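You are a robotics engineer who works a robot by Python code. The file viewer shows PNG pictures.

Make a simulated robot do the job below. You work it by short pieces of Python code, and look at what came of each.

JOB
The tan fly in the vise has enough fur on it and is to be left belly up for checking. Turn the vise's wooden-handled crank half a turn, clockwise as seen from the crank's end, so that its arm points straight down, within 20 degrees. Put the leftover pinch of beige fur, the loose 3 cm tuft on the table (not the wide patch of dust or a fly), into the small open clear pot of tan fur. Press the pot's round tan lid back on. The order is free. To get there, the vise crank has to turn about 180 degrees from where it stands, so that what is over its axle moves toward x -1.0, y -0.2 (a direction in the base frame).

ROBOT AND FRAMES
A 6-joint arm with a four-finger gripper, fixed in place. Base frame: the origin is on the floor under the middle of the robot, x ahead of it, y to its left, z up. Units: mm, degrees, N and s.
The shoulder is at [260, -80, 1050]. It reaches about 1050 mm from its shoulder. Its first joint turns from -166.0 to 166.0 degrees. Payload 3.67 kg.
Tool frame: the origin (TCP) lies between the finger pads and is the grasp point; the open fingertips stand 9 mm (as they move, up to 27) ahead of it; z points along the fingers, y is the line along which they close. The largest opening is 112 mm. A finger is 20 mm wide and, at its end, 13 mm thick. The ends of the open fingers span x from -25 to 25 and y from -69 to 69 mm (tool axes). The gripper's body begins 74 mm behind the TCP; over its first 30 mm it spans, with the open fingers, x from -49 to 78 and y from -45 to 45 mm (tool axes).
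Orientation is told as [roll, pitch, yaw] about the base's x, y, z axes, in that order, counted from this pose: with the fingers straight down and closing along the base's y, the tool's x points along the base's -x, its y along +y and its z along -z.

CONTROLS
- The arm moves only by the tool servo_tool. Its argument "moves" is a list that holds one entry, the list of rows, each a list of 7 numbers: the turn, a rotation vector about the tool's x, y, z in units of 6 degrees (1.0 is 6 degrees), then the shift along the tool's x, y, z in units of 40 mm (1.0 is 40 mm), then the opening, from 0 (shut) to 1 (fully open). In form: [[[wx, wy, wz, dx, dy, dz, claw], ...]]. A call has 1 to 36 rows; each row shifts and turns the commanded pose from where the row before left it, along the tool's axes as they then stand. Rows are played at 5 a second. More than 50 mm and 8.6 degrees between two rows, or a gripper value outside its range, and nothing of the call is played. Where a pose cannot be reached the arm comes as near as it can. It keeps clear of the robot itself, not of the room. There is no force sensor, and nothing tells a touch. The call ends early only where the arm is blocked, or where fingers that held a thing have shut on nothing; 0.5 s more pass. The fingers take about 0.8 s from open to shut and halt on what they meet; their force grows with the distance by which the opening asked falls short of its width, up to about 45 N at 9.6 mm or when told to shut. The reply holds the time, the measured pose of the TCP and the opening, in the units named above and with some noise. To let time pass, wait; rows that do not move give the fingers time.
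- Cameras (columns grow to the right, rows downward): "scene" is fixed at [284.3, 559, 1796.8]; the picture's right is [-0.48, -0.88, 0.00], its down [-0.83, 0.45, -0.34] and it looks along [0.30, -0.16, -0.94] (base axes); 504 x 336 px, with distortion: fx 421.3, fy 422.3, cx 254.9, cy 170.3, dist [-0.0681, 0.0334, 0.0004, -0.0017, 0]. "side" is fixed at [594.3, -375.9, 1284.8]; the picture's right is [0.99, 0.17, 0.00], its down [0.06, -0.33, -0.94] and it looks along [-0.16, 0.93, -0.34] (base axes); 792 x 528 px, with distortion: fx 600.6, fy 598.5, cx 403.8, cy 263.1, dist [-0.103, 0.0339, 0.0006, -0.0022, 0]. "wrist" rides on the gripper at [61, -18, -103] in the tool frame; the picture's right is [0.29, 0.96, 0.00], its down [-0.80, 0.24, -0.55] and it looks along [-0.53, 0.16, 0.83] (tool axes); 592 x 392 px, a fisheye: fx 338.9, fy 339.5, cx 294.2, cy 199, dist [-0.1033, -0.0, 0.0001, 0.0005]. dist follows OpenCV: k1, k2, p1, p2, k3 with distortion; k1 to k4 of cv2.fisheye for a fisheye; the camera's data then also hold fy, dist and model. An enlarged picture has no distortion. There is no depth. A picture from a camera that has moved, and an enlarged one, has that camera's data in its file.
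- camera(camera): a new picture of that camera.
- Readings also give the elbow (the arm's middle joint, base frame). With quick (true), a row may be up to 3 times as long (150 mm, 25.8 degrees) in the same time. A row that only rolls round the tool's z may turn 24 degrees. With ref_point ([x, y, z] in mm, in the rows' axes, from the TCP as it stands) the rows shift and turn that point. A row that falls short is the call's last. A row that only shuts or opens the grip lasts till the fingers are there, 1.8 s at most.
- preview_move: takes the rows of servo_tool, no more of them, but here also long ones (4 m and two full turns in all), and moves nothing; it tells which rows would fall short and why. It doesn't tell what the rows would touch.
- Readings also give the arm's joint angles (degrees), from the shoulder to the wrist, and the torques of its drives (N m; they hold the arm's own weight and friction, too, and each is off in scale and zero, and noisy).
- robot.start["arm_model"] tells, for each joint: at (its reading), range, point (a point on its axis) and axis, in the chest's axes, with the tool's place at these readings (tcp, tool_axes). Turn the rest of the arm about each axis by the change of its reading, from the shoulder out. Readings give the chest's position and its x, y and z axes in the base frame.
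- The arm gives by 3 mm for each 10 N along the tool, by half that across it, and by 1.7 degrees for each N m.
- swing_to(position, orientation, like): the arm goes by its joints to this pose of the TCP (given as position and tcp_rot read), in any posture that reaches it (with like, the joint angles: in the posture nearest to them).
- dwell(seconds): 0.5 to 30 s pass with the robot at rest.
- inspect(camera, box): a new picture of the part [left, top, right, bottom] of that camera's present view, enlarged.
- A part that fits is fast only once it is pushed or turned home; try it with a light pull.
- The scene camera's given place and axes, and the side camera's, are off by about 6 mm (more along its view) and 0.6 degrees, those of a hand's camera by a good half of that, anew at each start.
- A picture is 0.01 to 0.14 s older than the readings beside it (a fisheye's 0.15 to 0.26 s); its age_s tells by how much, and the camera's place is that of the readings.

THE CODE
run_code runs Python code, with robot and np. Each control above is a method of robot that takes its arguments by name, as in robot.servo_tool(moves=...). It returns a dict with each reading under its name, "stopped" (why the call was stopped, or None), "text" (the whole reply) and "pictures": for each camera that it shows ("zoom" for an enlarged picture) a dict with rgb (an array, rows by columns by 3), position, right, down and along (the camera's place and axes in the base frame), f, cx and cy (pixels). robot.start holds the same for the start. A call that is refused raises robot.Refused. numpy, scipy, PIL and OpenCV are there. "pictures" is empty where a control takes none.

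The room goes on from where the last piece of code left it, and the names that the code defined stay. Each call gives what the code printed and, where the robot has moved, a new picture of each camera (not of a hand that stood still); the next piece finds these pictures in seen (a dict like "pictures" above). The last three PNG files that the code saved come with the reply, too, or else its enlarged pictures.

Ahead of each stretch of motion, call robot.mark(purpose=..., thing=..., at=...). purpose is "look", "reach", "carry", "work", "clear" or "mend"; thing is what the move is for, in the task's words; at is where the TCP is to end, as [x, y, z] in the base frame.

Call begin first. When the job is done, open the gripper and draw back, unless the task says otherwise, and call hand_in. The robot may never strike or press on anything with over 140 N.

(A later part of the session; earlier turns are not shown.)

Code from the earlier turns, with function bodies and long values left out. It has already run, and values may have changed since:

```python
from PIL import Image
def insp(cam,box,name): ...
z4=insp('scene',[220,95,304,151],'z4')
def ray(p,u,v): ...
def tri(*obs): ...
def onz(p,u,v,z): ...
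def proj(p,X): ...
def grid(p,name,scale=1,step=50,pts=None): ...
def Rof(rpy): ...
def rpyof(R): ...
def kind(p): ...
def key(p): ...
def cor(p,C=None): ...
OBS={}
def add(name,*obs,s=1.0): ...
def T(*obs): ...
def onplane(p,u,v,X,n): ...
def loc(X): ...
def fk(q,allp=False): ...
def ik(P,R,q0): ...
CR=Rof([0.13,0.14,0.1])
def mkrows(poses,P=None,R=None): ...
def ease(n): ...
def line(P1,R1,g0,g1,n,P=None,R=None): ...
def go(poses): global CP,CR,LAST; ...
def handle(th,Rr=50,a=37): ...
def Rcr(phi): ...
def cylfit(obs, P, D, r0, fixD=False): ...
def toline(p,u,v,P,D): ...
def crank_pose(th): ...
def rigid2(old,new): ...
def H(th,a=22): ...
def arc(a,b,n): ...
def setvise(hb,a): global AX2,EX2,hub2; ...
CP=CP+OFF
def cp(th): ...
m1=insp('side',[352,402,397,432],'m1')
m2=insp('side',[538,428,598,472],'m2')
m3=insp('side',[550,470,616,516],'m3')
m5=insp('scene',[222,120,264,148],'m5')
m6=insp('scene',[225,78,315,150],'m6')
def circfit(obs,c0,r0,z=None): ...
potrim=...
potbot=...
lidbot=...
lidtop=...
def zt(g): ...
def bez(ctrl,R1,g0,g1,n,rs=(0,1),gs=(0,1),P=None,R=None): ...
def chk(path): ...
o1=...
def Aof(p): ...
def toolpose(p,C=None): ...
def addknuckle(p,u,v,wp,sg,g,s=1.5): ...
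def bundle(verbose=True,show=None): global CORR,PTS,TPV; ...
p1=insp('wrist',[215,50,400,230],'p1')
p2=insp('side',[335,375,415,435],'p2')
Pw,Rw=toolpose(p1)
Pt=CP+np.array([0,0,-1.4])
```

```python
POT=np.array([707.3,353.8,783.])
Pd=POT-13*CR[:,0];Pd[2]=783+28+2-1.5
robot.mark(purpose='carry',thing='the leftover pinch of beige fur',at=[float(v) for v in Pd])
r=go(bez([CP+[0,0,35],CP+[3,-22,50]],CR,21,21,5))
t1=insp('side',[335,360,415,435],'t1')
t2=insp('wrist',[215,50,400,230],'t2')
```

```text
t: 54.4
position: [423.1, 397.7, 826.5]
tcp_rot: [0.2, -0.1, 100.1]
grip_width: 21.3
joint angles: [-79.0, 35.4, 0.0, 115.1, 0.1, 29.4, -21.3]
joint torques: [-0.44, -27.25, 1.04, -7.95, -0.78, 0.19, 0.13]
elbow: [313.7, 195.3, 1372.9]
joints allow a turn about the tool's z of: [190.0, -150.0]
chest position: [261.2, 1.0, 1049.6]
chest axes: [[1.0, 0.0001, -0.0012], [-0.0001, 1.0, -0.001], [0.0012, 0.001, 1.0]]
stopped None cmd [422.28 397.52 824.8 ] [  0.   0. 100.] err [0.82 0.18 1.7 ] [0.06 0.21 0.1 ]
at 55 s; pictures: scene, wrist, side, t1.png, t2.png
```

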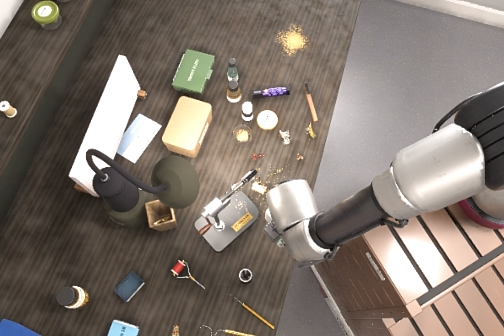

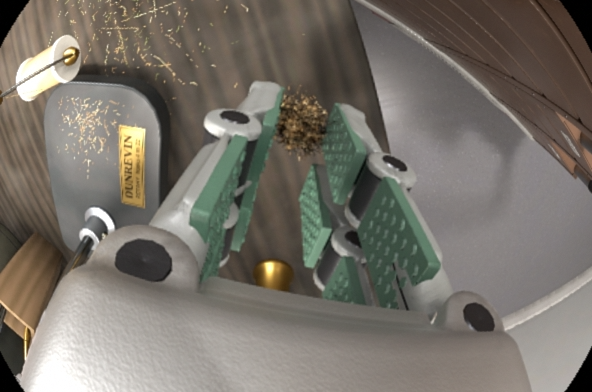

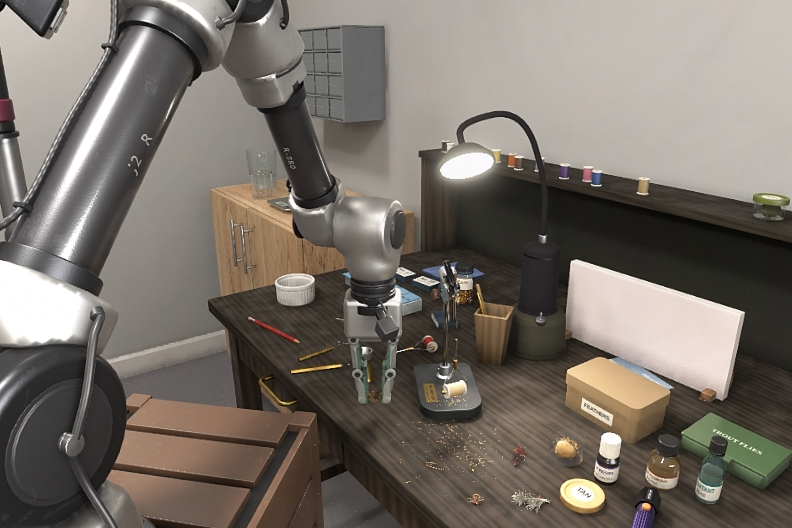

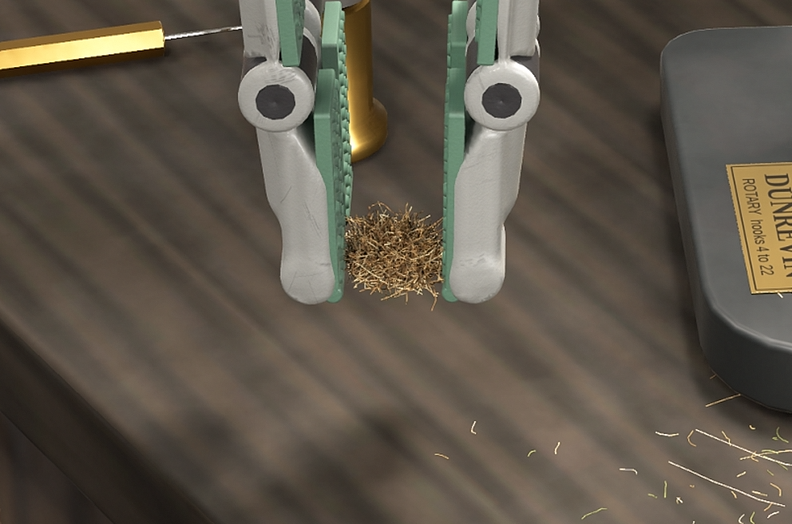

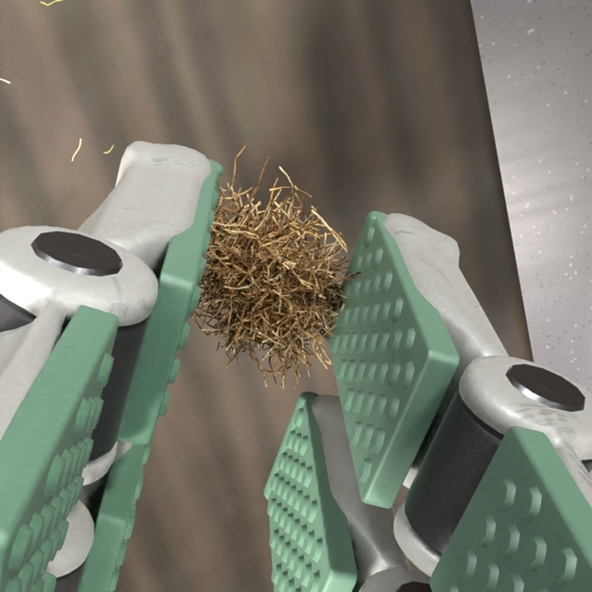

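```python
Pa_=Pd+[0,0,14]
path=bez([[425,250,850],[660,220,860],[690,330,850],Pa_],CR,21,21,18)
def boxdist(X,P,R,xr=(-52,78),yr=(-50,50)):
    d=R.T@(np.r_[X[:2],P[2]]-P);return np.hypot(max(xr[0]-d[0],0,d[0]-xr[1]),max(yr[0]-d[1],0,d[1]-yr[1]))
print('bobbin',min(boxdist(np.array([548,400]),p,R) for p,R,g in path),'resin',min(boxdist(np.array([759,310]),p,R,(-27,27),(-33,33)) for p,R,g in path))
if chk(path) and min(boxdist(np.array([548,400]),p,R) for p,R,g in path)>45:
    r=go(path)
    u1=insp('side',[520,385,630,475],'u1')
    u2=insp('wrist',[200,10,410,220],'u2')
```

```text
bobbin 50.312709216998165 resin 29.7027691072609
max step 29.006068153617754 0.0
every row is in reach
t: 59.8
position: [706.4, 364.5, 827.1]
tcp_rot: [0.1, 0.2, 100.3]
grip_width: 21.3
joint angles: [-51.2, 47.0, 0.0, 89.4, 0.0, 43.8, -48.9]
joint torques: [0.13, -34.36, 1.34, -9.97, -0.86, -0.02, 0.04]
elbow: [469.9, 183.6, 1312.6]
joints allow a turn about the tool's z of: [220.0, -120.0]
chest position: [261.5, 0.6, 1048.6]
chest axes: [[1.0, -0.0001, -0.0016], [0.0001, 1.0, -0.0011], [0.0016, 0.0011, 1.0]]
stopped None cmd [705.04 366.6  825.5 ] [  0.   0. 100.] err [ 1.36 -2.1   1.6 ] [-0.21  0.06  0.3 ]
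at 60 s; pictures: scene, wrist, side, u1.png, u2.png
```

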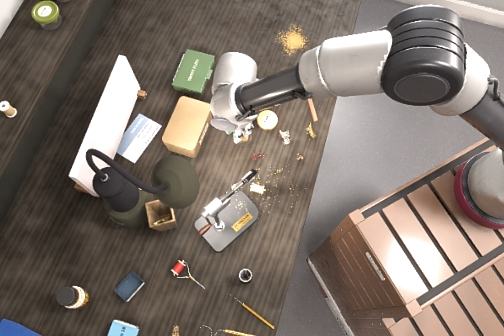

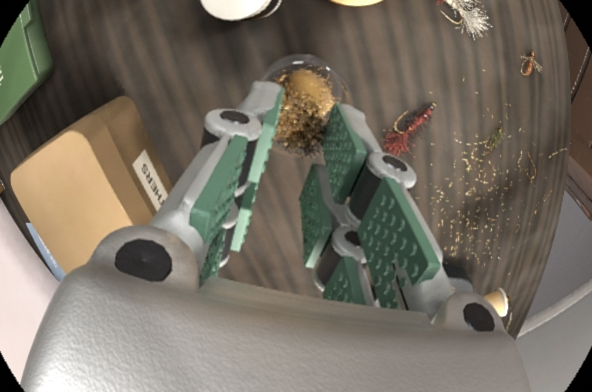

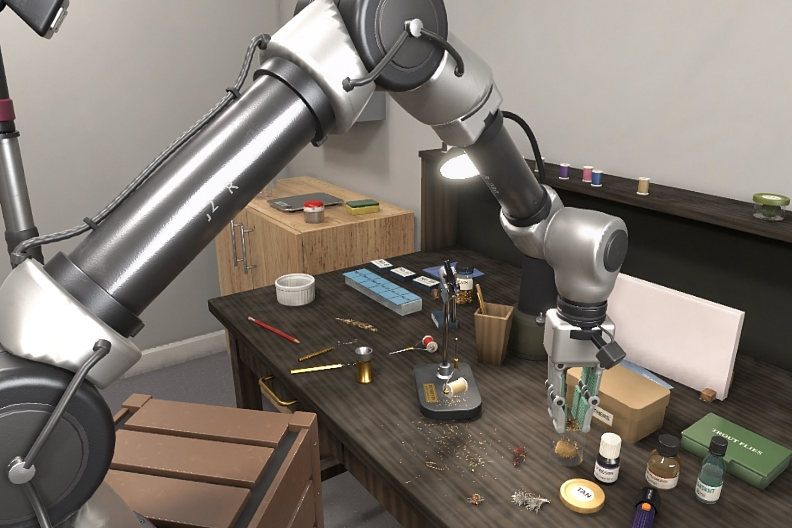

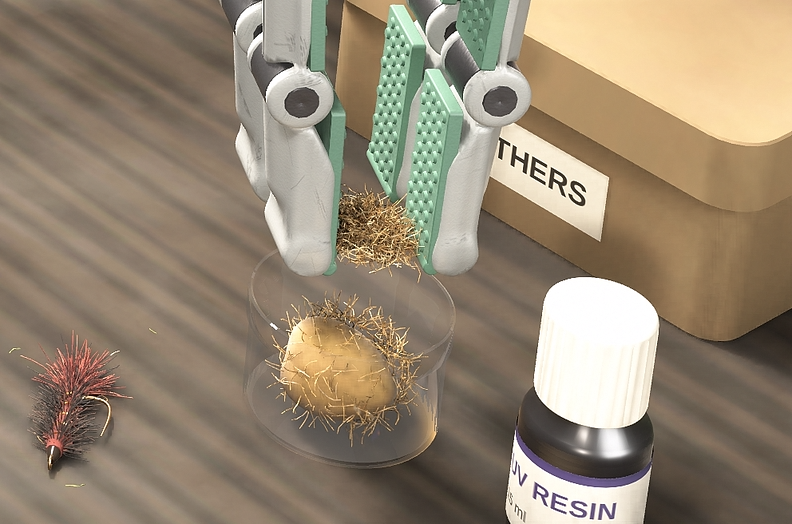

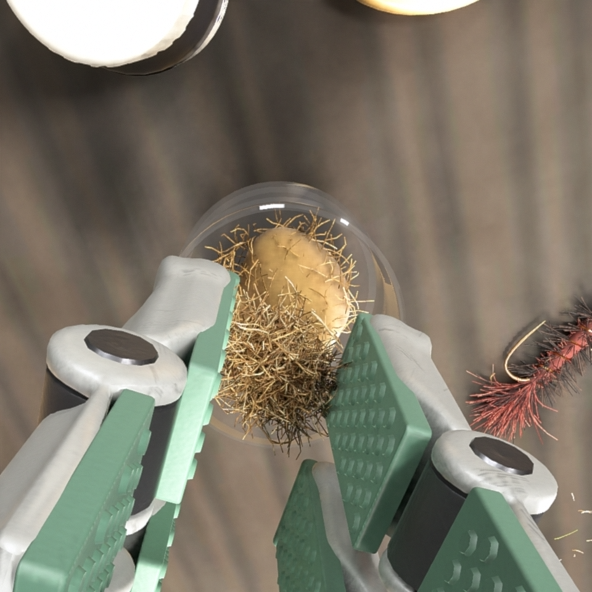

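```python
u3=insp('wrist',[375,30,555,190],'u3')
u4=insp('side',[455,435,560,515],'u4')
u5=insp('wrist',[105,130,195,220],'u5')
```

```text
at 63 s; pictures: u3.png, u4.png, u5.png
```

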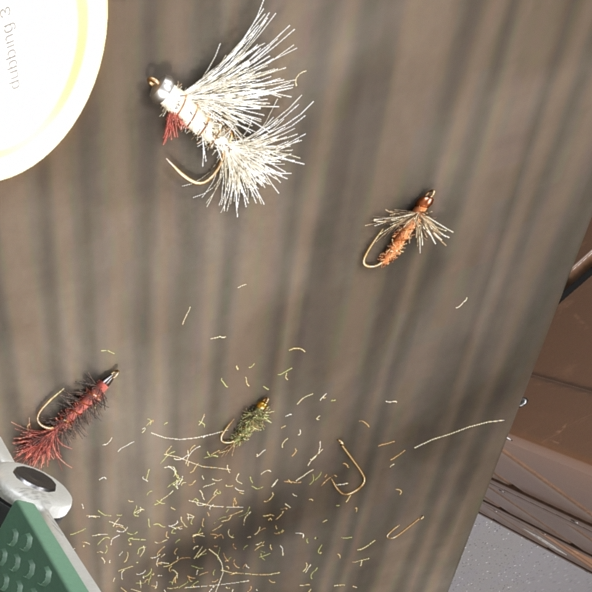

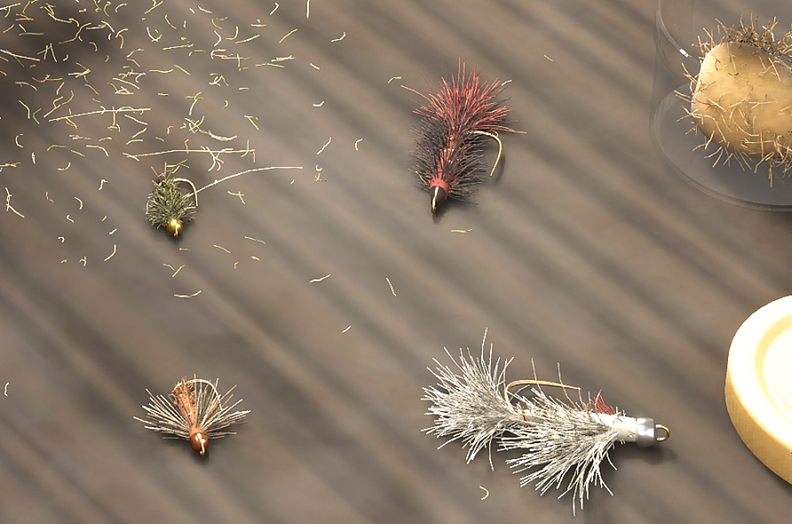

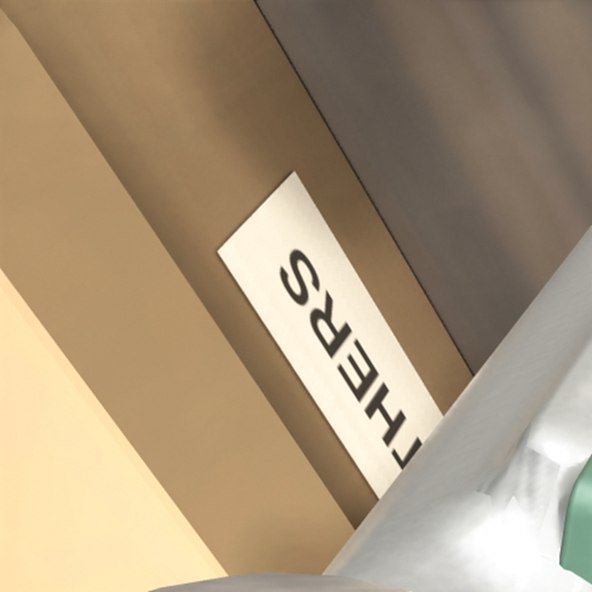

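```python
addknuckle(u1,302,101,u2,1,21.5);addknuckle(u1,500,101,u2,-1,21.5)
addknuckle(u2,122,345,u2,-1,21.5,3);addknuckle(u2,503,455,u2,1,21.5,3)
add('redhook',(u4,491,176),(u3,65,388),s=1.5)
add('g1',(u4,461,231),(u3,108,352),s=1.5);add('g2',(u4,391,287),(u3,186,316),s=1.5);add('g3',(u4,320,279),(u3,218,337),s=1.5);add('g4',(u4,346,330),(u3,242,286),s=1.5);add('g5',(u4,188,296),(u3,297,349),s=1.5)
add('greyhook',(u4,580,388),(u3,166,158),(z4,352,245),s=1.5)
add('fl1',(u1,609,177),(u5,217,251),s=1.5);add('fl2',(u1,600,241),(u5,295,171),s=1.5)
add('g6',(u4,488,494),(u3,298,74),(z4,431,254),s=2)
bundle(show=['f1','g1','g2','g3','g4','g5','g6','greyhook','fl1','fl2','lid','pot'])
Pw,Rw=toolpose(u2);print(Pw,rpyof(Rw),CP)
rim=circfit(potrim,[708,353,782],24);bot=circfit(potbot,[708,353,752],24);print(rim,bot)
def circ(c,r,n=48): t=np.linspace(0,2*np.pi,n,endpoint=False);return np.array(c)+np.stack([r*np.cos(t),r*np.sin(t),0*t],1)
pts=np.r_[circ(rim[0][:3],rim[0][3]),circ(bot[0][:3],bot[0][3])]
u6=insp('wrist',[245,45,365,165],'u6');grid(u6,'u6o',1.5,pts=proj(cor(u6),pts));grid(u1,'u1o',1.2,pts=proj(cor(u1),pts))
print('rim in tool',Rw.T@(rim[0][:3]-Pw),'tuft in tool',Rw.T@(T((u1,378,228),(u2,278,365))[0]-Pw))
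```

```text
scene [-0.08 -0.03  2.39  0.13  0.67 -0.  ] [2.95 2.66 1.98 0.14 0.16 0.14]
side [ 1.81 -1.01  4.98  0.51  0.22  0.13] [2.04 2.44 1.52 0.15 0.13 0.09]
wrist [-0.12  4.7  -3.25 -0.    0.16  0.  ] [0.27 0.54 0.68 0.13 0.12 0.11]
[ 117.8  497.4 1257.5] [-0.33  0.29 -0.05 -0.15 -0.07 -0.19] [0.77 0.7  0.67 0.14 0.13 0.14]
[ 371.5  490.5 1096.2] [-0.16  0.68 -0.51  0.1   0.05  0.25] [0.6  0.7  0.61 0.14 0.13 0.14]
[448.4 362.8 916.4] [-0.01 -0.38  0.33 -0.    0.02 -0.01] [0.51 0.54 0.61 0.16 0.16 0.16]
[448.6 361.9 884. ] [-0.26 -0.48  0.07  0.05 -0.04 -0.01] [0.51 0.54 0.62 0.17 0.16 0.17]
[735.6 307.  928.8] [-0.05  0.07  0.06 -0.01 -0.05  0.03] [0.65 0.65 0.69 0.16 0.15 0.15]
[735.6 307.1 928.8] [ 0.03  0.32 -0.06 -0.03  0.02  0.03] [0.63 0.61 0.73 0.18 0.18 0.17]
lid [721.05 268.18 758.79] [0.76 1.06 1.18] [0.41 0.91 1.32]
pot [707.41 353.74 780.91] [0.81 1.21 1.29] [0.21 0.28]
f1 [454.53 393.73 750.5 ] [0.51 0.81 0.93] [0.41 0.59 0.37 0.4  0.09]
g1 [640.57 313.06 750.49] [0.61 0.94 1.11] [0.04 0.07]
g2 [625.46 292.11 750.67] [0.62 0.91 1.07] [0.1  0.16]
g3 [610.51 292.15 750.69] [0.62 0.91 1.06] [0.06 0.1 ]
g4 [616.12 277.12 750.63] [0.62 0.9  1.06] [0.15 0.24]
g5 [582.88 282.53 750.44] [0.62 0.92 1.05] [0.05 0.08]
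greyhook [663.58 264.02 753.41] [0.63 0.87 1.05] [0.51 0.34 0.69]
fl1 [779.02 418.29 783.59] [0.91 2.03 1.94] [0.05 0.02]
fl2 [778.92 418.31 763.77] [0.88 1.87 1.89] [0.11 0.04]
g6 [644.35 233.61 750.8 ] [0.68 0.91 1.07] [0.14 0.22 0.49]
fix [0.42 0.33 0.27 0.47 0.53 0.51 0.86 0.47 0.24 0.42 0.69 0.37 0.32 0.96
 0.7  0.51 0.15 0.17 0.25 0.09 0.14 0.71 0.57 0.33 0.36 1.16 0.56 0.44
 0.15 0.54] {'xp': 25.74, 'yp': 28.16, 'zp': -77.95, 'xk': 26.15, 'yk50': 37.99, 'zk50': -22.98, 'zt50': 25.99}
[706.53 364.41 827.52] [  0.19  -0.04 100.28] [705.04 366.6  825.5 ]
(array([706.76, 353.86, 782.88,  25.43]), np.float64(1.1969743398658146)) (array([707.42, 353.26, 751.44,  23.36]), np.float64(0.9900349994162454))
rim in tool [10.45  1.5  44.64] tuft in tool [14.24 -1.2  20.71]
at 66 s; pictures: u6.png, u6o.png, u1o.png
```

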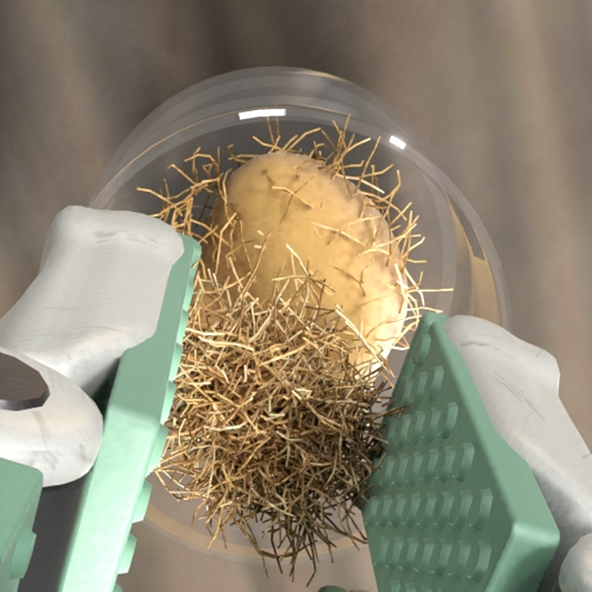

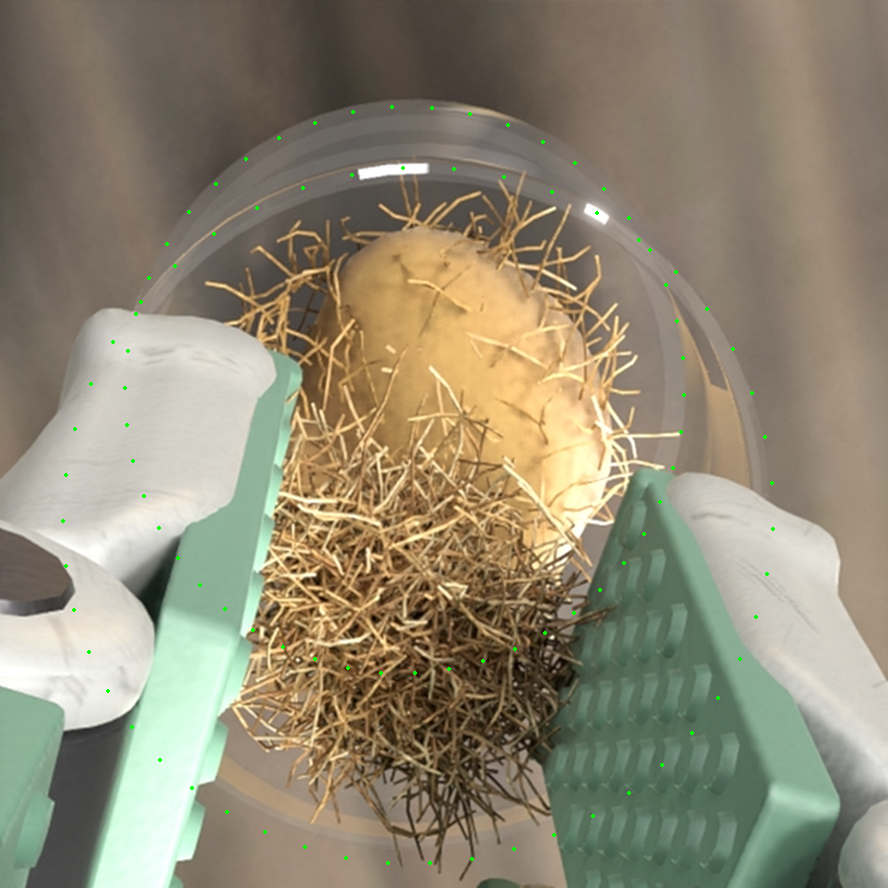

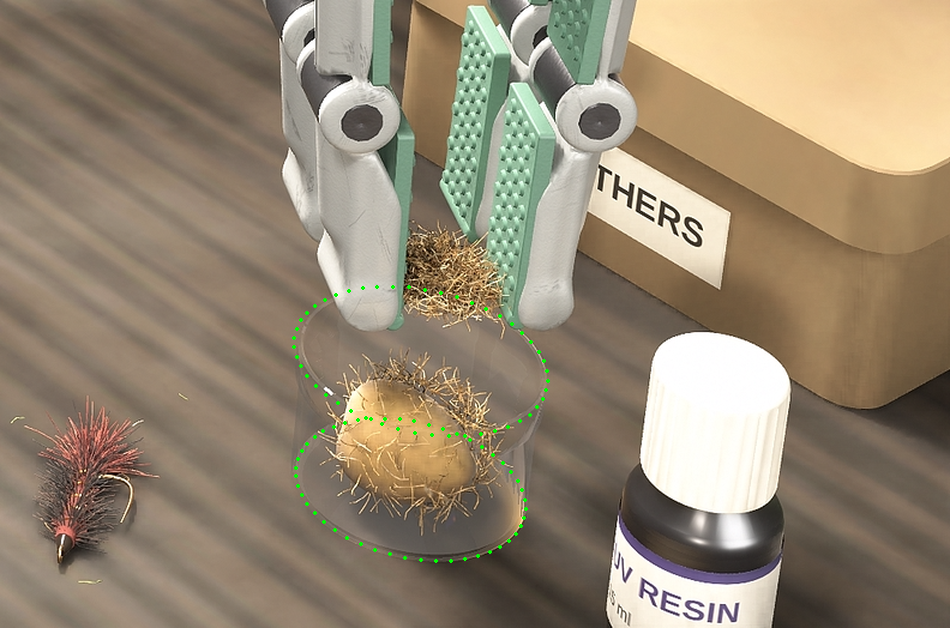

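```python
Pd=CP+CR@np.array([-4.5,1.2,14.5])
robot.mark(purpose='carry',thing='the leftover pinch of beige fur',at=[float(v) for v in Pd])
r=go(line(Pd,CR,21,21,3)+[(Pd,CR,35)])
v1=insp('side',[530,410,610,475],'v1')
v2=insp('wrist',[235,45,375,185],'v2')
```

```text
t: 67.2
position: [704.5, 368.6, 812.6]
tcp_rot: [0.3, 0.1, 100.1]
grip_width: 35.4
joint angles: [-51.7, 48.3, 0.0, 89.2, 0.0, 42.6, -48.4]
joint torques: [0.61, -34.75, 1.77, -9.55, -1.02, 0.09, 0.08]
elbow: [470.6, 188.8, 1302.7]
joints allow a turn about the tool's z of: [220.0, -120.0]
chest position: [261.4, 0.6, 1048.6]
chest axes: [[1.0, 0.0, -0.0015], [0.0, 1.0, -0.0011], [0.0015, 0.0011, 1.0]]
stopped None cmd [703.08 370.83 811.  ] [  0.   0. 100.] err [ 1.42 -2.23  1.6 ] [-0.15  0.28  0.1 ]
at 68 s; pictures: scene, wrist, side, v1.png, v2.png
```

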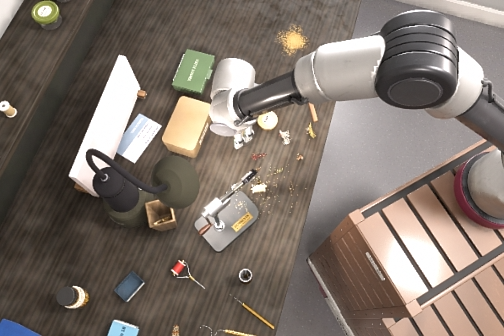

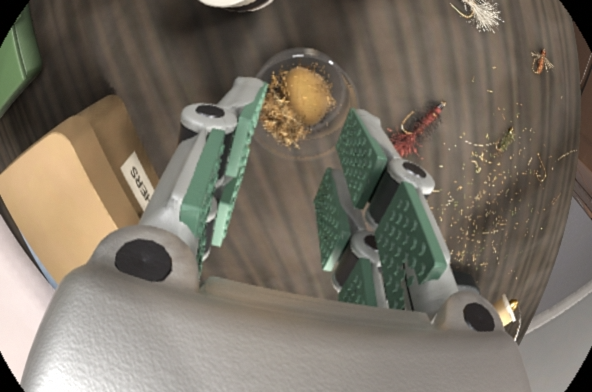

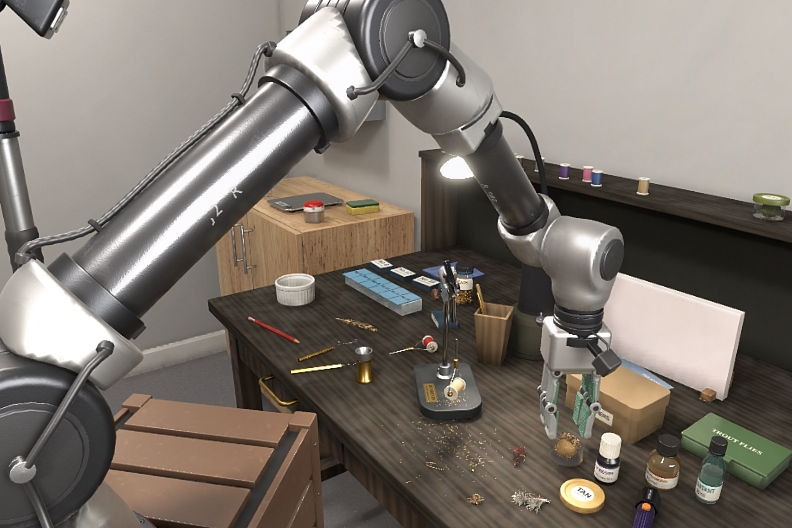

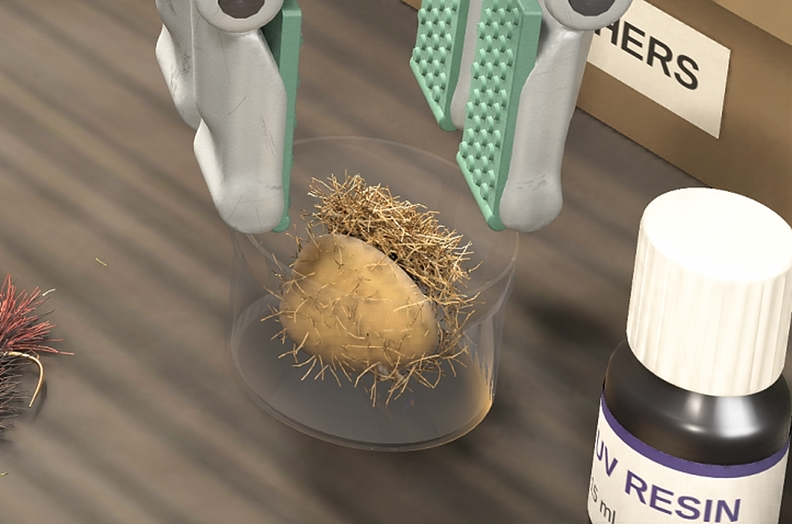

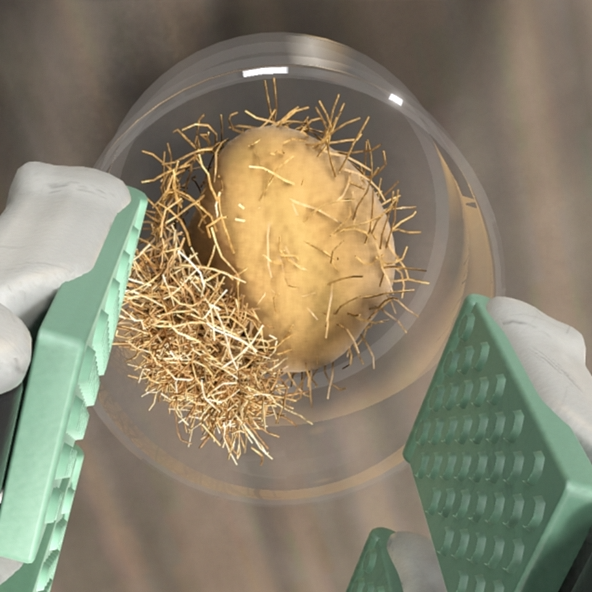

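```python
v3=insp('wrist',[385,30,565,190],'v3')
v4=insp('side',[520,385,630,475],'v4')
im=v2['rgb'].astype(float);im=np.clip((im-60)*2.2,0,255).astype(np.uint8);Image.fromarray(im).resize((1184,1184),Image.LANCZOS).save('v2c.png')
print(T((v1,392,232),(v2,205,345)),v2['position'],v3['position'])
```

```text
(array([711.75, 364.85, 772.83]), array([0.34, 0.34])) [732.9 312.6 915.4] [732.9 312.6 915.4]
at 70 s; pictures: v3.png, v4.png, v2c.png
```

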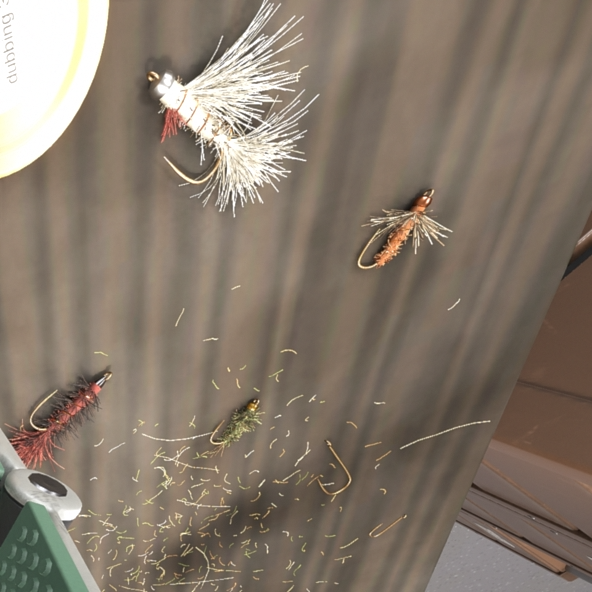

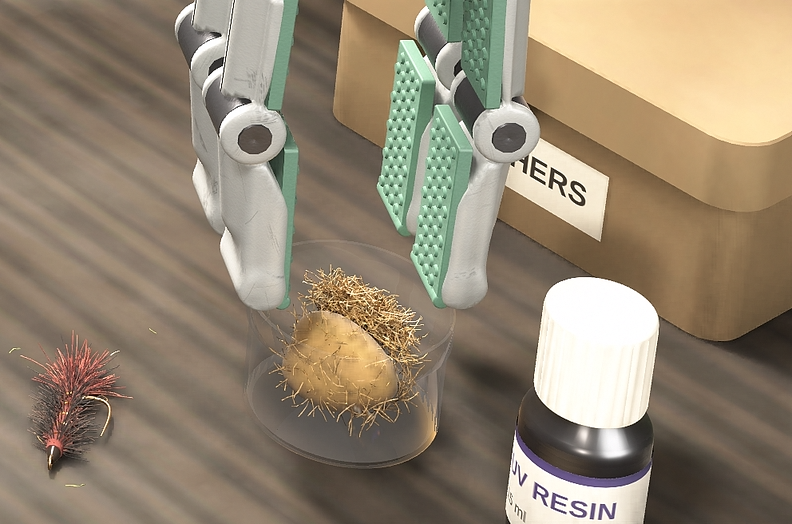

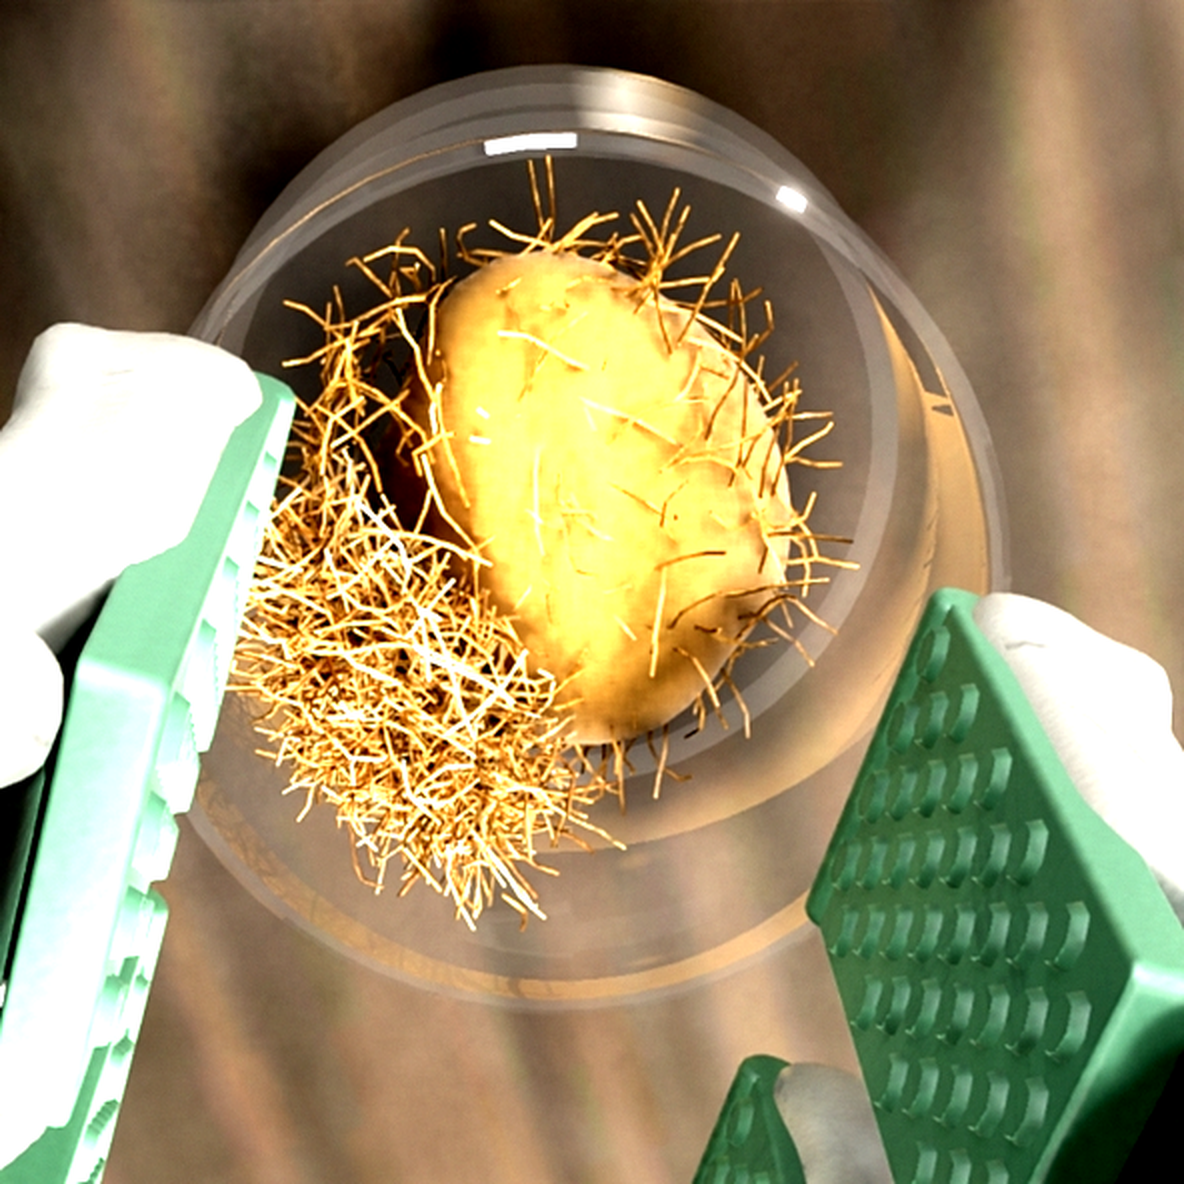

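```python
addknuckle(v4,255,139.5,v2,1,35.2);addknuckle(v4,509.5,137.5,v2,-1,35.2)
add('redhook',(v3,58,390),s=1.5)
for n,uv in [('g1',(101,354)),('g2',(179,317)),('g3',(210,340)),('g4',(236,288)),('g5',(289,351)),('greyhook',(163,156))]: add(n,(v3,*uv),s=1.5)
bundle(show=['g1','lid'])
Pw,Rw=toolpose(v2);print(Pw,rpyof(Rw),CP,Pw-CP)
rimobs=[(v2,u/2-.25,v/2-.25) for u,v in [(195,835),(280,920),(400,980),(560,1010),(700,985),(808,928),(1008,580),(990,440),(945,345),(560,130),(400,160),(270,245)]]+[(m2,177,100),(m2,599,150),(v1,350,136),(v1,420,149),(m5,130,160),(m5,240,53),(m5,355,165)]
rim=circfit(rimobs,[707,353,782],26);print(rim)
lt=circfit(lidtop,[722,268,760],26);lb=circfit(lidbot,[722,268,752],26);ll=T((m3,388,266),(z4,283,146));print(lt,lb,ll)
grid(v1,'v1o',1.3,pts=proj(cor(v1),circ(rim[0][:3],rim[0][3])))
BIAS=Pw-CP
LID=np.array([ll[0][0],ll[0][1],750.5])
Rl=Rof([0,0,50])
pts=[LID+Rl@np.array([x,sg*y,0]) for sg in(1,-1) for x in np.linspace(-25,25,11) for y in (34,48)]
grid(m6,'m6o',2,pts=proj(cor(m6),np.array(pts)))
```

```text
scene [-0.04 -0.08  2.48  0.12  0.66 -0.01] [2.92 2.65 1.95 0.14 0.16 0.13]
side [ 1.95 -0.93  5.    0.52  0.21  0.14] [1.99 2.39 1.41 0.15 0.12 0.08]
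wrist [-0.14  4.72 -3.21  0.01  0.17 -0.02] [0.26 0.53 0.68 0.13 0.11 0.11]
[ 117.8  497.4 1257.5] [-0.31  0.34 -0.06 -0.15 -0.07 -0.17] [0.77 0.7  0.67 0.13 0.13 0.13]
[ 371.5  490.5 1096.2] [-0.18  0.69 -0.45  0.08  0.05  0.28] [0.59 0.7  0.59 0.13 0.12 0.13]
[448.4 362.8 916.4] [-0.02 -0.36  0.34 -0.    0.02 -0.01] [0.5  0.53 0.61 0.16 0.15 0.16]
[448.6 361.9 884. ] [-0.27 -0.47  0.08  0.04 -0.03 -0.  ] [0.5  0.52 0.62 0.17 0.16 0.17]
[732.9 312.6 915.4] [ 0.23 -0.14 -0.11  0.07 -0.01 -0.06] [0.55 0.53 0.57 0.16 0.15 0.14]
[735.6 307.  928.8] [-0.15  0.18  0.15 -0.03 -0.05  0.03] [0.61 0.62 0.61 0.16 0.14 0.15]
[735.6 307.1 928.8] [ 0.02  0.29 -0.05 -0.03  0.02  0.03] [0.59 0.55 0.71 0.17 0.17 0.17]
lid [721.07 268.32 758.62] [0.69 0.99 1.1 ] [0.39 0.92 1.34]
g1 [640.56 313.27 750.29] [0.54 0.77 0.96] [0.03 0.04 0.02]
fix [0.4  0.35 0.28 0.51 0.52 0.56 0.85 0.44 0.22 0.41 0.7  0.35 0.31 0.98
 0.72 0.48 0.16 0.19 0.22 0.09 0.17 0.71 0.63 0.35 0.3  1.08 0.59 0.49
 0.18 0.46 0.45 0.39] {'xp': 25.71, 'yp': 28.15, 'zp': -77.92, 'xk': 26.12, 'yk50': 38.01, 'zk50': -22.95, 'zt50': 26.01}
[704.07 369.29 813.74] [  0.15   0.1  100.18] [703.08 370.83 811.  ] [ 0.99 -1.54  2.74]
(array([707.28, 353.31, 783.15,  24.98]), np.float64(0.7518678817716342))
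(array([720.76, 267.89, 759.51,  27.8 ]), np.float64(0.3935136119854974)) (array([721.34, 268.92, 750.07,  27.8 ]), np.float64(0.49576525670448746)) (array([721.3 , 268.69, 757.62]), array([0.03, 0.03]))
at 70 s; pictures: v1o.png, m6o.png
```

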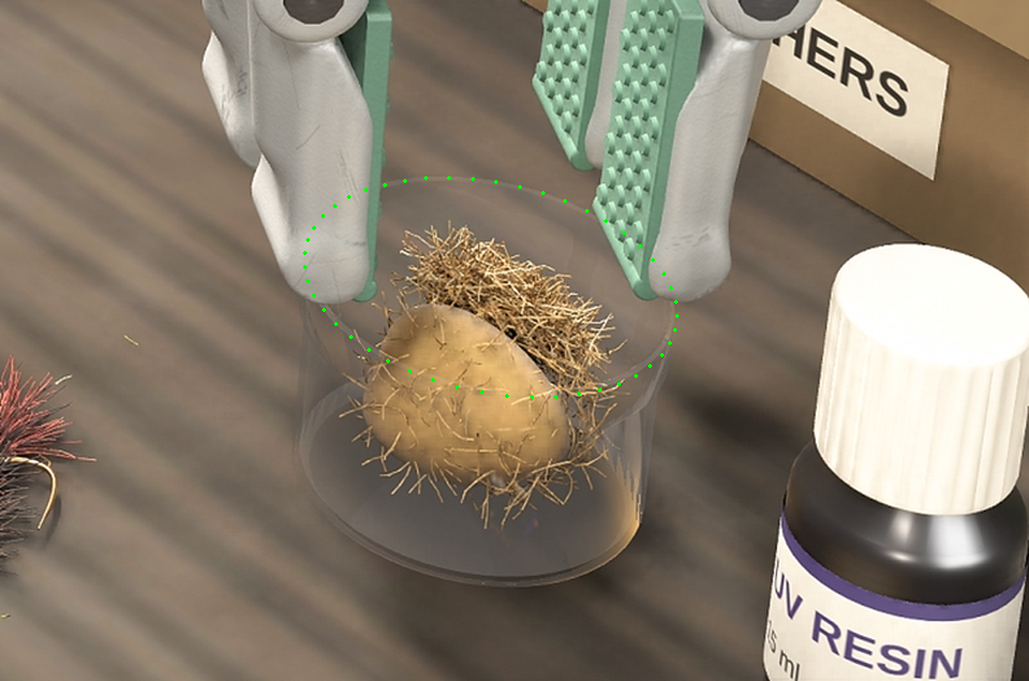

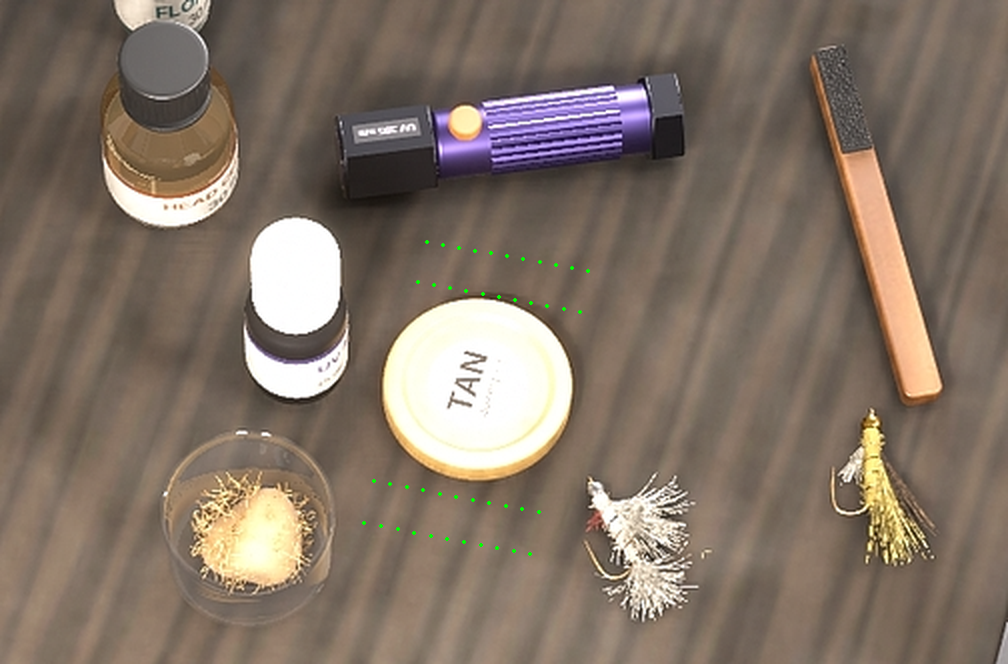

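```python
OBST={'resin':(758.5,310.3,14.5,818),'pot':(707.3,353.3,26,783),'cement':(831,314.7,19,819),'torch':(797,243,12,775)}
def handpts(g):
    pts=[];z1_=zt(g)+1.5
    for sg in(1,-1):
        for x in np.linspace(-26,26,9):
            for z in np.linspace(z1_,z1_-40,6):
                for y in (g/2,g/2+7,g/2+(13.5 if z>z1_-20 else 18)): pts.append([x,sg*y,z])
            for z in (z1_-45,z1_-55): pts.append([x,sg*(g/2+22),z])
    for x in np.linspace(-49,78,9):
        for y in np.linspace(-45,45,7): pts.append([x,y,-74])
    return np.array(pts)
def clear(path):
    out={}
    for n,(x,y,rr,top) in OBST.items():
        m=1e9
        for p,R,g in path:
            W=p+[1,-1.5,2.5]+handpts(g)@R.T
            dr=np.hypot(W[:,0]-x,W[:,1]-y)-rr;dz=W[:,2]-top
            m=min(m,np.where((dr>0)&(dz>0),np.hypot(dr,dz),np.maximum(dr,dz)).min())
        out[n]=round(float(m),1)
    return out
Pl=LID-BIAS;Pl[2]=775.7
path=bez([CP+[-8,0,55],[Pl[0]-22,Pl[1]-8,870],[Pl[0],Pl[1],797]],Rl,35,68,11,rs=(0.05,0.8),gs=(0.2,0.9))
cl=clear(path);print(cl,clear([(Pl,Rl,68)]))
if chk(path) and cl['resin']>9:
    robot.mark(purpose='reach',thing="the pot's round tan lid",at=[float(v) for v in Pl])
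    r=go(path)
    x1=insp('side',[520,420,640,520],'x1')
    x2=insp('wrist',[200,20,410,220],'x2')
```

```text
{'resin': 7.4, 'pot': 8.6, 'cement': 60.7, 'torch': 15.2} {'resin': 29.4, 'pot': 6.5, 'cement': 50.8, 'torch': 11.0}
max step 19.261771456604293 8.014024542950176
every row is in reach
at 73 s; pictures: scene, wrist, side
```

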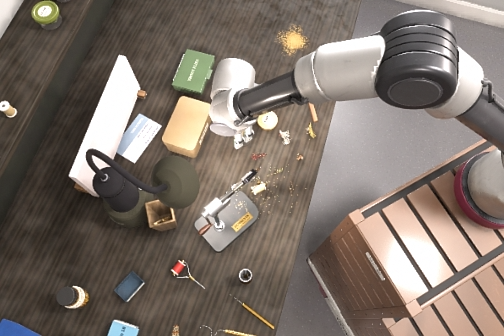

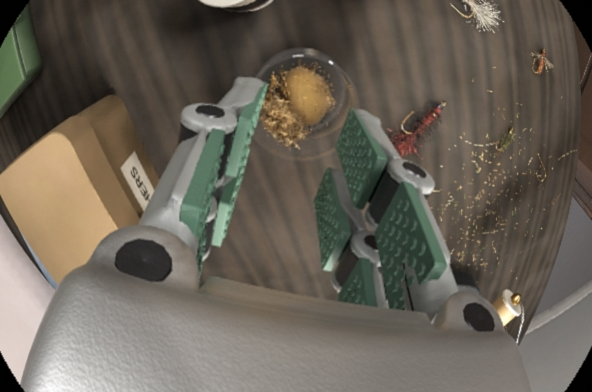

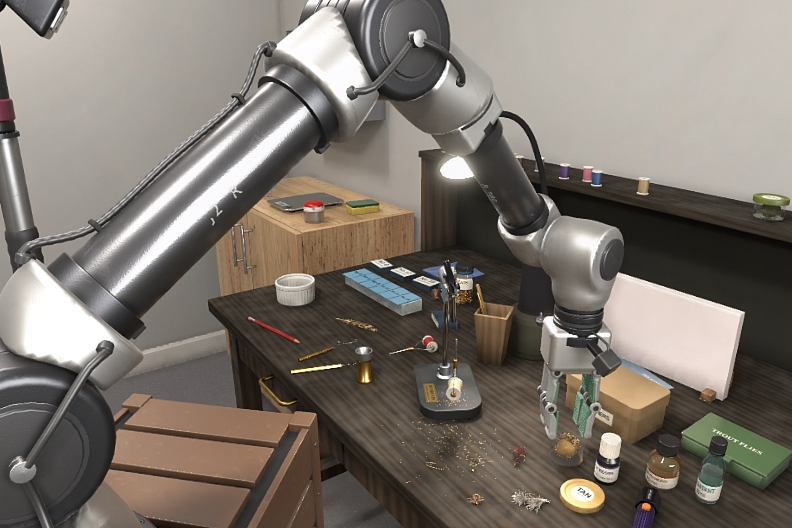

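```python
Rl=Rof([0,0,54])
path=bez([CP+[-10,0,65],[Pl[0]-30,Pl[1]-12,880],[Pl[0],Pl[1],797]],Rl,35,66,11,rs=(0.05,0.8),gs=(0.3,0.9))
cl=clear(path);print(cl,clear([(Pl,Rl,66)]))
if chk(path) and cl['resin']>12:
    robot.mark(purpose='reach',thing="the pot's round tan lid",at=[float(v) for v in Pl])
    r=go(path)
    x1=insp('side',[520,420,640,520],'x1')
    x2=insp('wrist',[200,20,410,220],'x2')
```

```text
{'resin': 11.3, 'pot': 10.8, 'cement': 57.0, 'torch': 17.9} {'resin': 25.7, 'pot': 9.6, 'cement': 49.2, 'torch': 13.7}
max step 20.90482395799541 7.372902579514141
every row is in reach
at 76 s; pictures: scene, wrist, side
```

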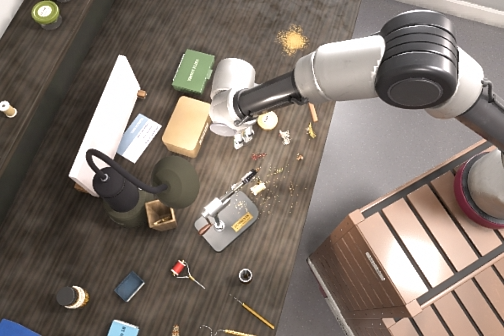

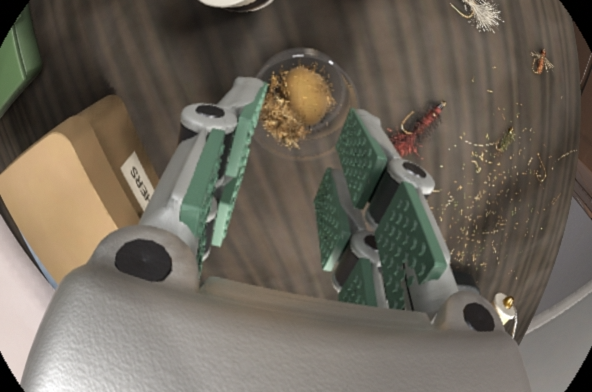

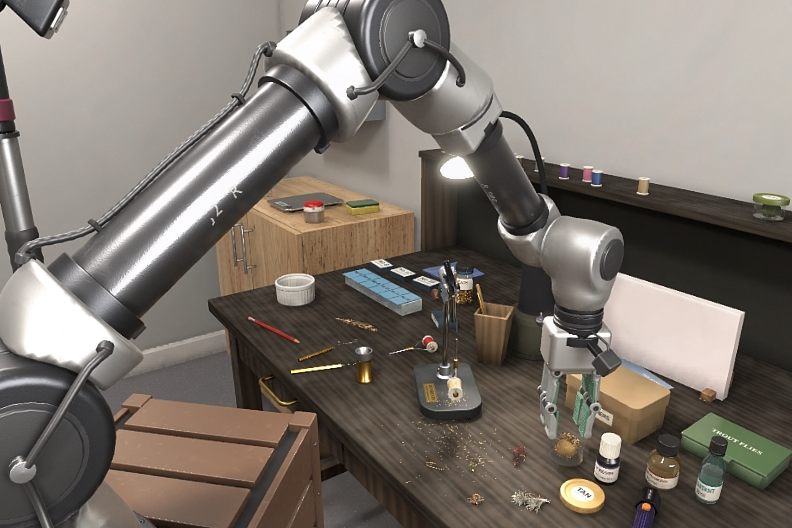

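```python
path=bez([CP+[-10,0,65],[Pl[0]-33,Pl[1]-16,880],[Pl[0],Pl[1],797]],Rl,35,66,11,rs=(0.05,0.75),gs=(0.35,0.9))
cl=clear(path);print(cl)
if chk(path) and cl['resin']>11:
    robot.mark(purpose='reach',thing="the pot's round tan lid",at=[float(v) for v in Pl])
    r=go(path)
    x1=insp('side',[520,420,640,520],'x1')
    x2=insp('wrist',[200,20,410,220],'x2')
```

```text
{'resin': 14.4, 'pot': 10.9, 'cement': 57.0, 'torch': 17.9}
max step 21.107907476853356 7.899538478050884
every row is in reach
t: 80.9
position: [720.7, 269.1, 798.7]
tcp_rot: [0.2, 0.3, 54.0]
grip_width: 64.3
joint angles: [-43.9, 44.6, 0.0, 100.5, 0.1, 35.1, -10.2]
joint torques: [-0.08, -31.35, 0.74, -8.99, -0.96, 0.15, 0.16]
elbow: [493.5, 146.3, 1322.5]
joints allow a turn about the tool's z of: [180.0, -160.0]
chest position: [261.4, 0.3, 1048.6]
chest axes: [[1.0, -0.0001, -0.0016], [0.0001, 1.0, -0.0008], [0.0016, 0.0008, 1.0]]
stopped None cmd [720.31 270.23 797.  ] [ 0.  0. 54.] err [ 0.39 -1.13  1.7 ] [-0.13  0.34 -0.  ]
at 81 s; pictures: scene, wrist, side, x1.png, x2.png
```

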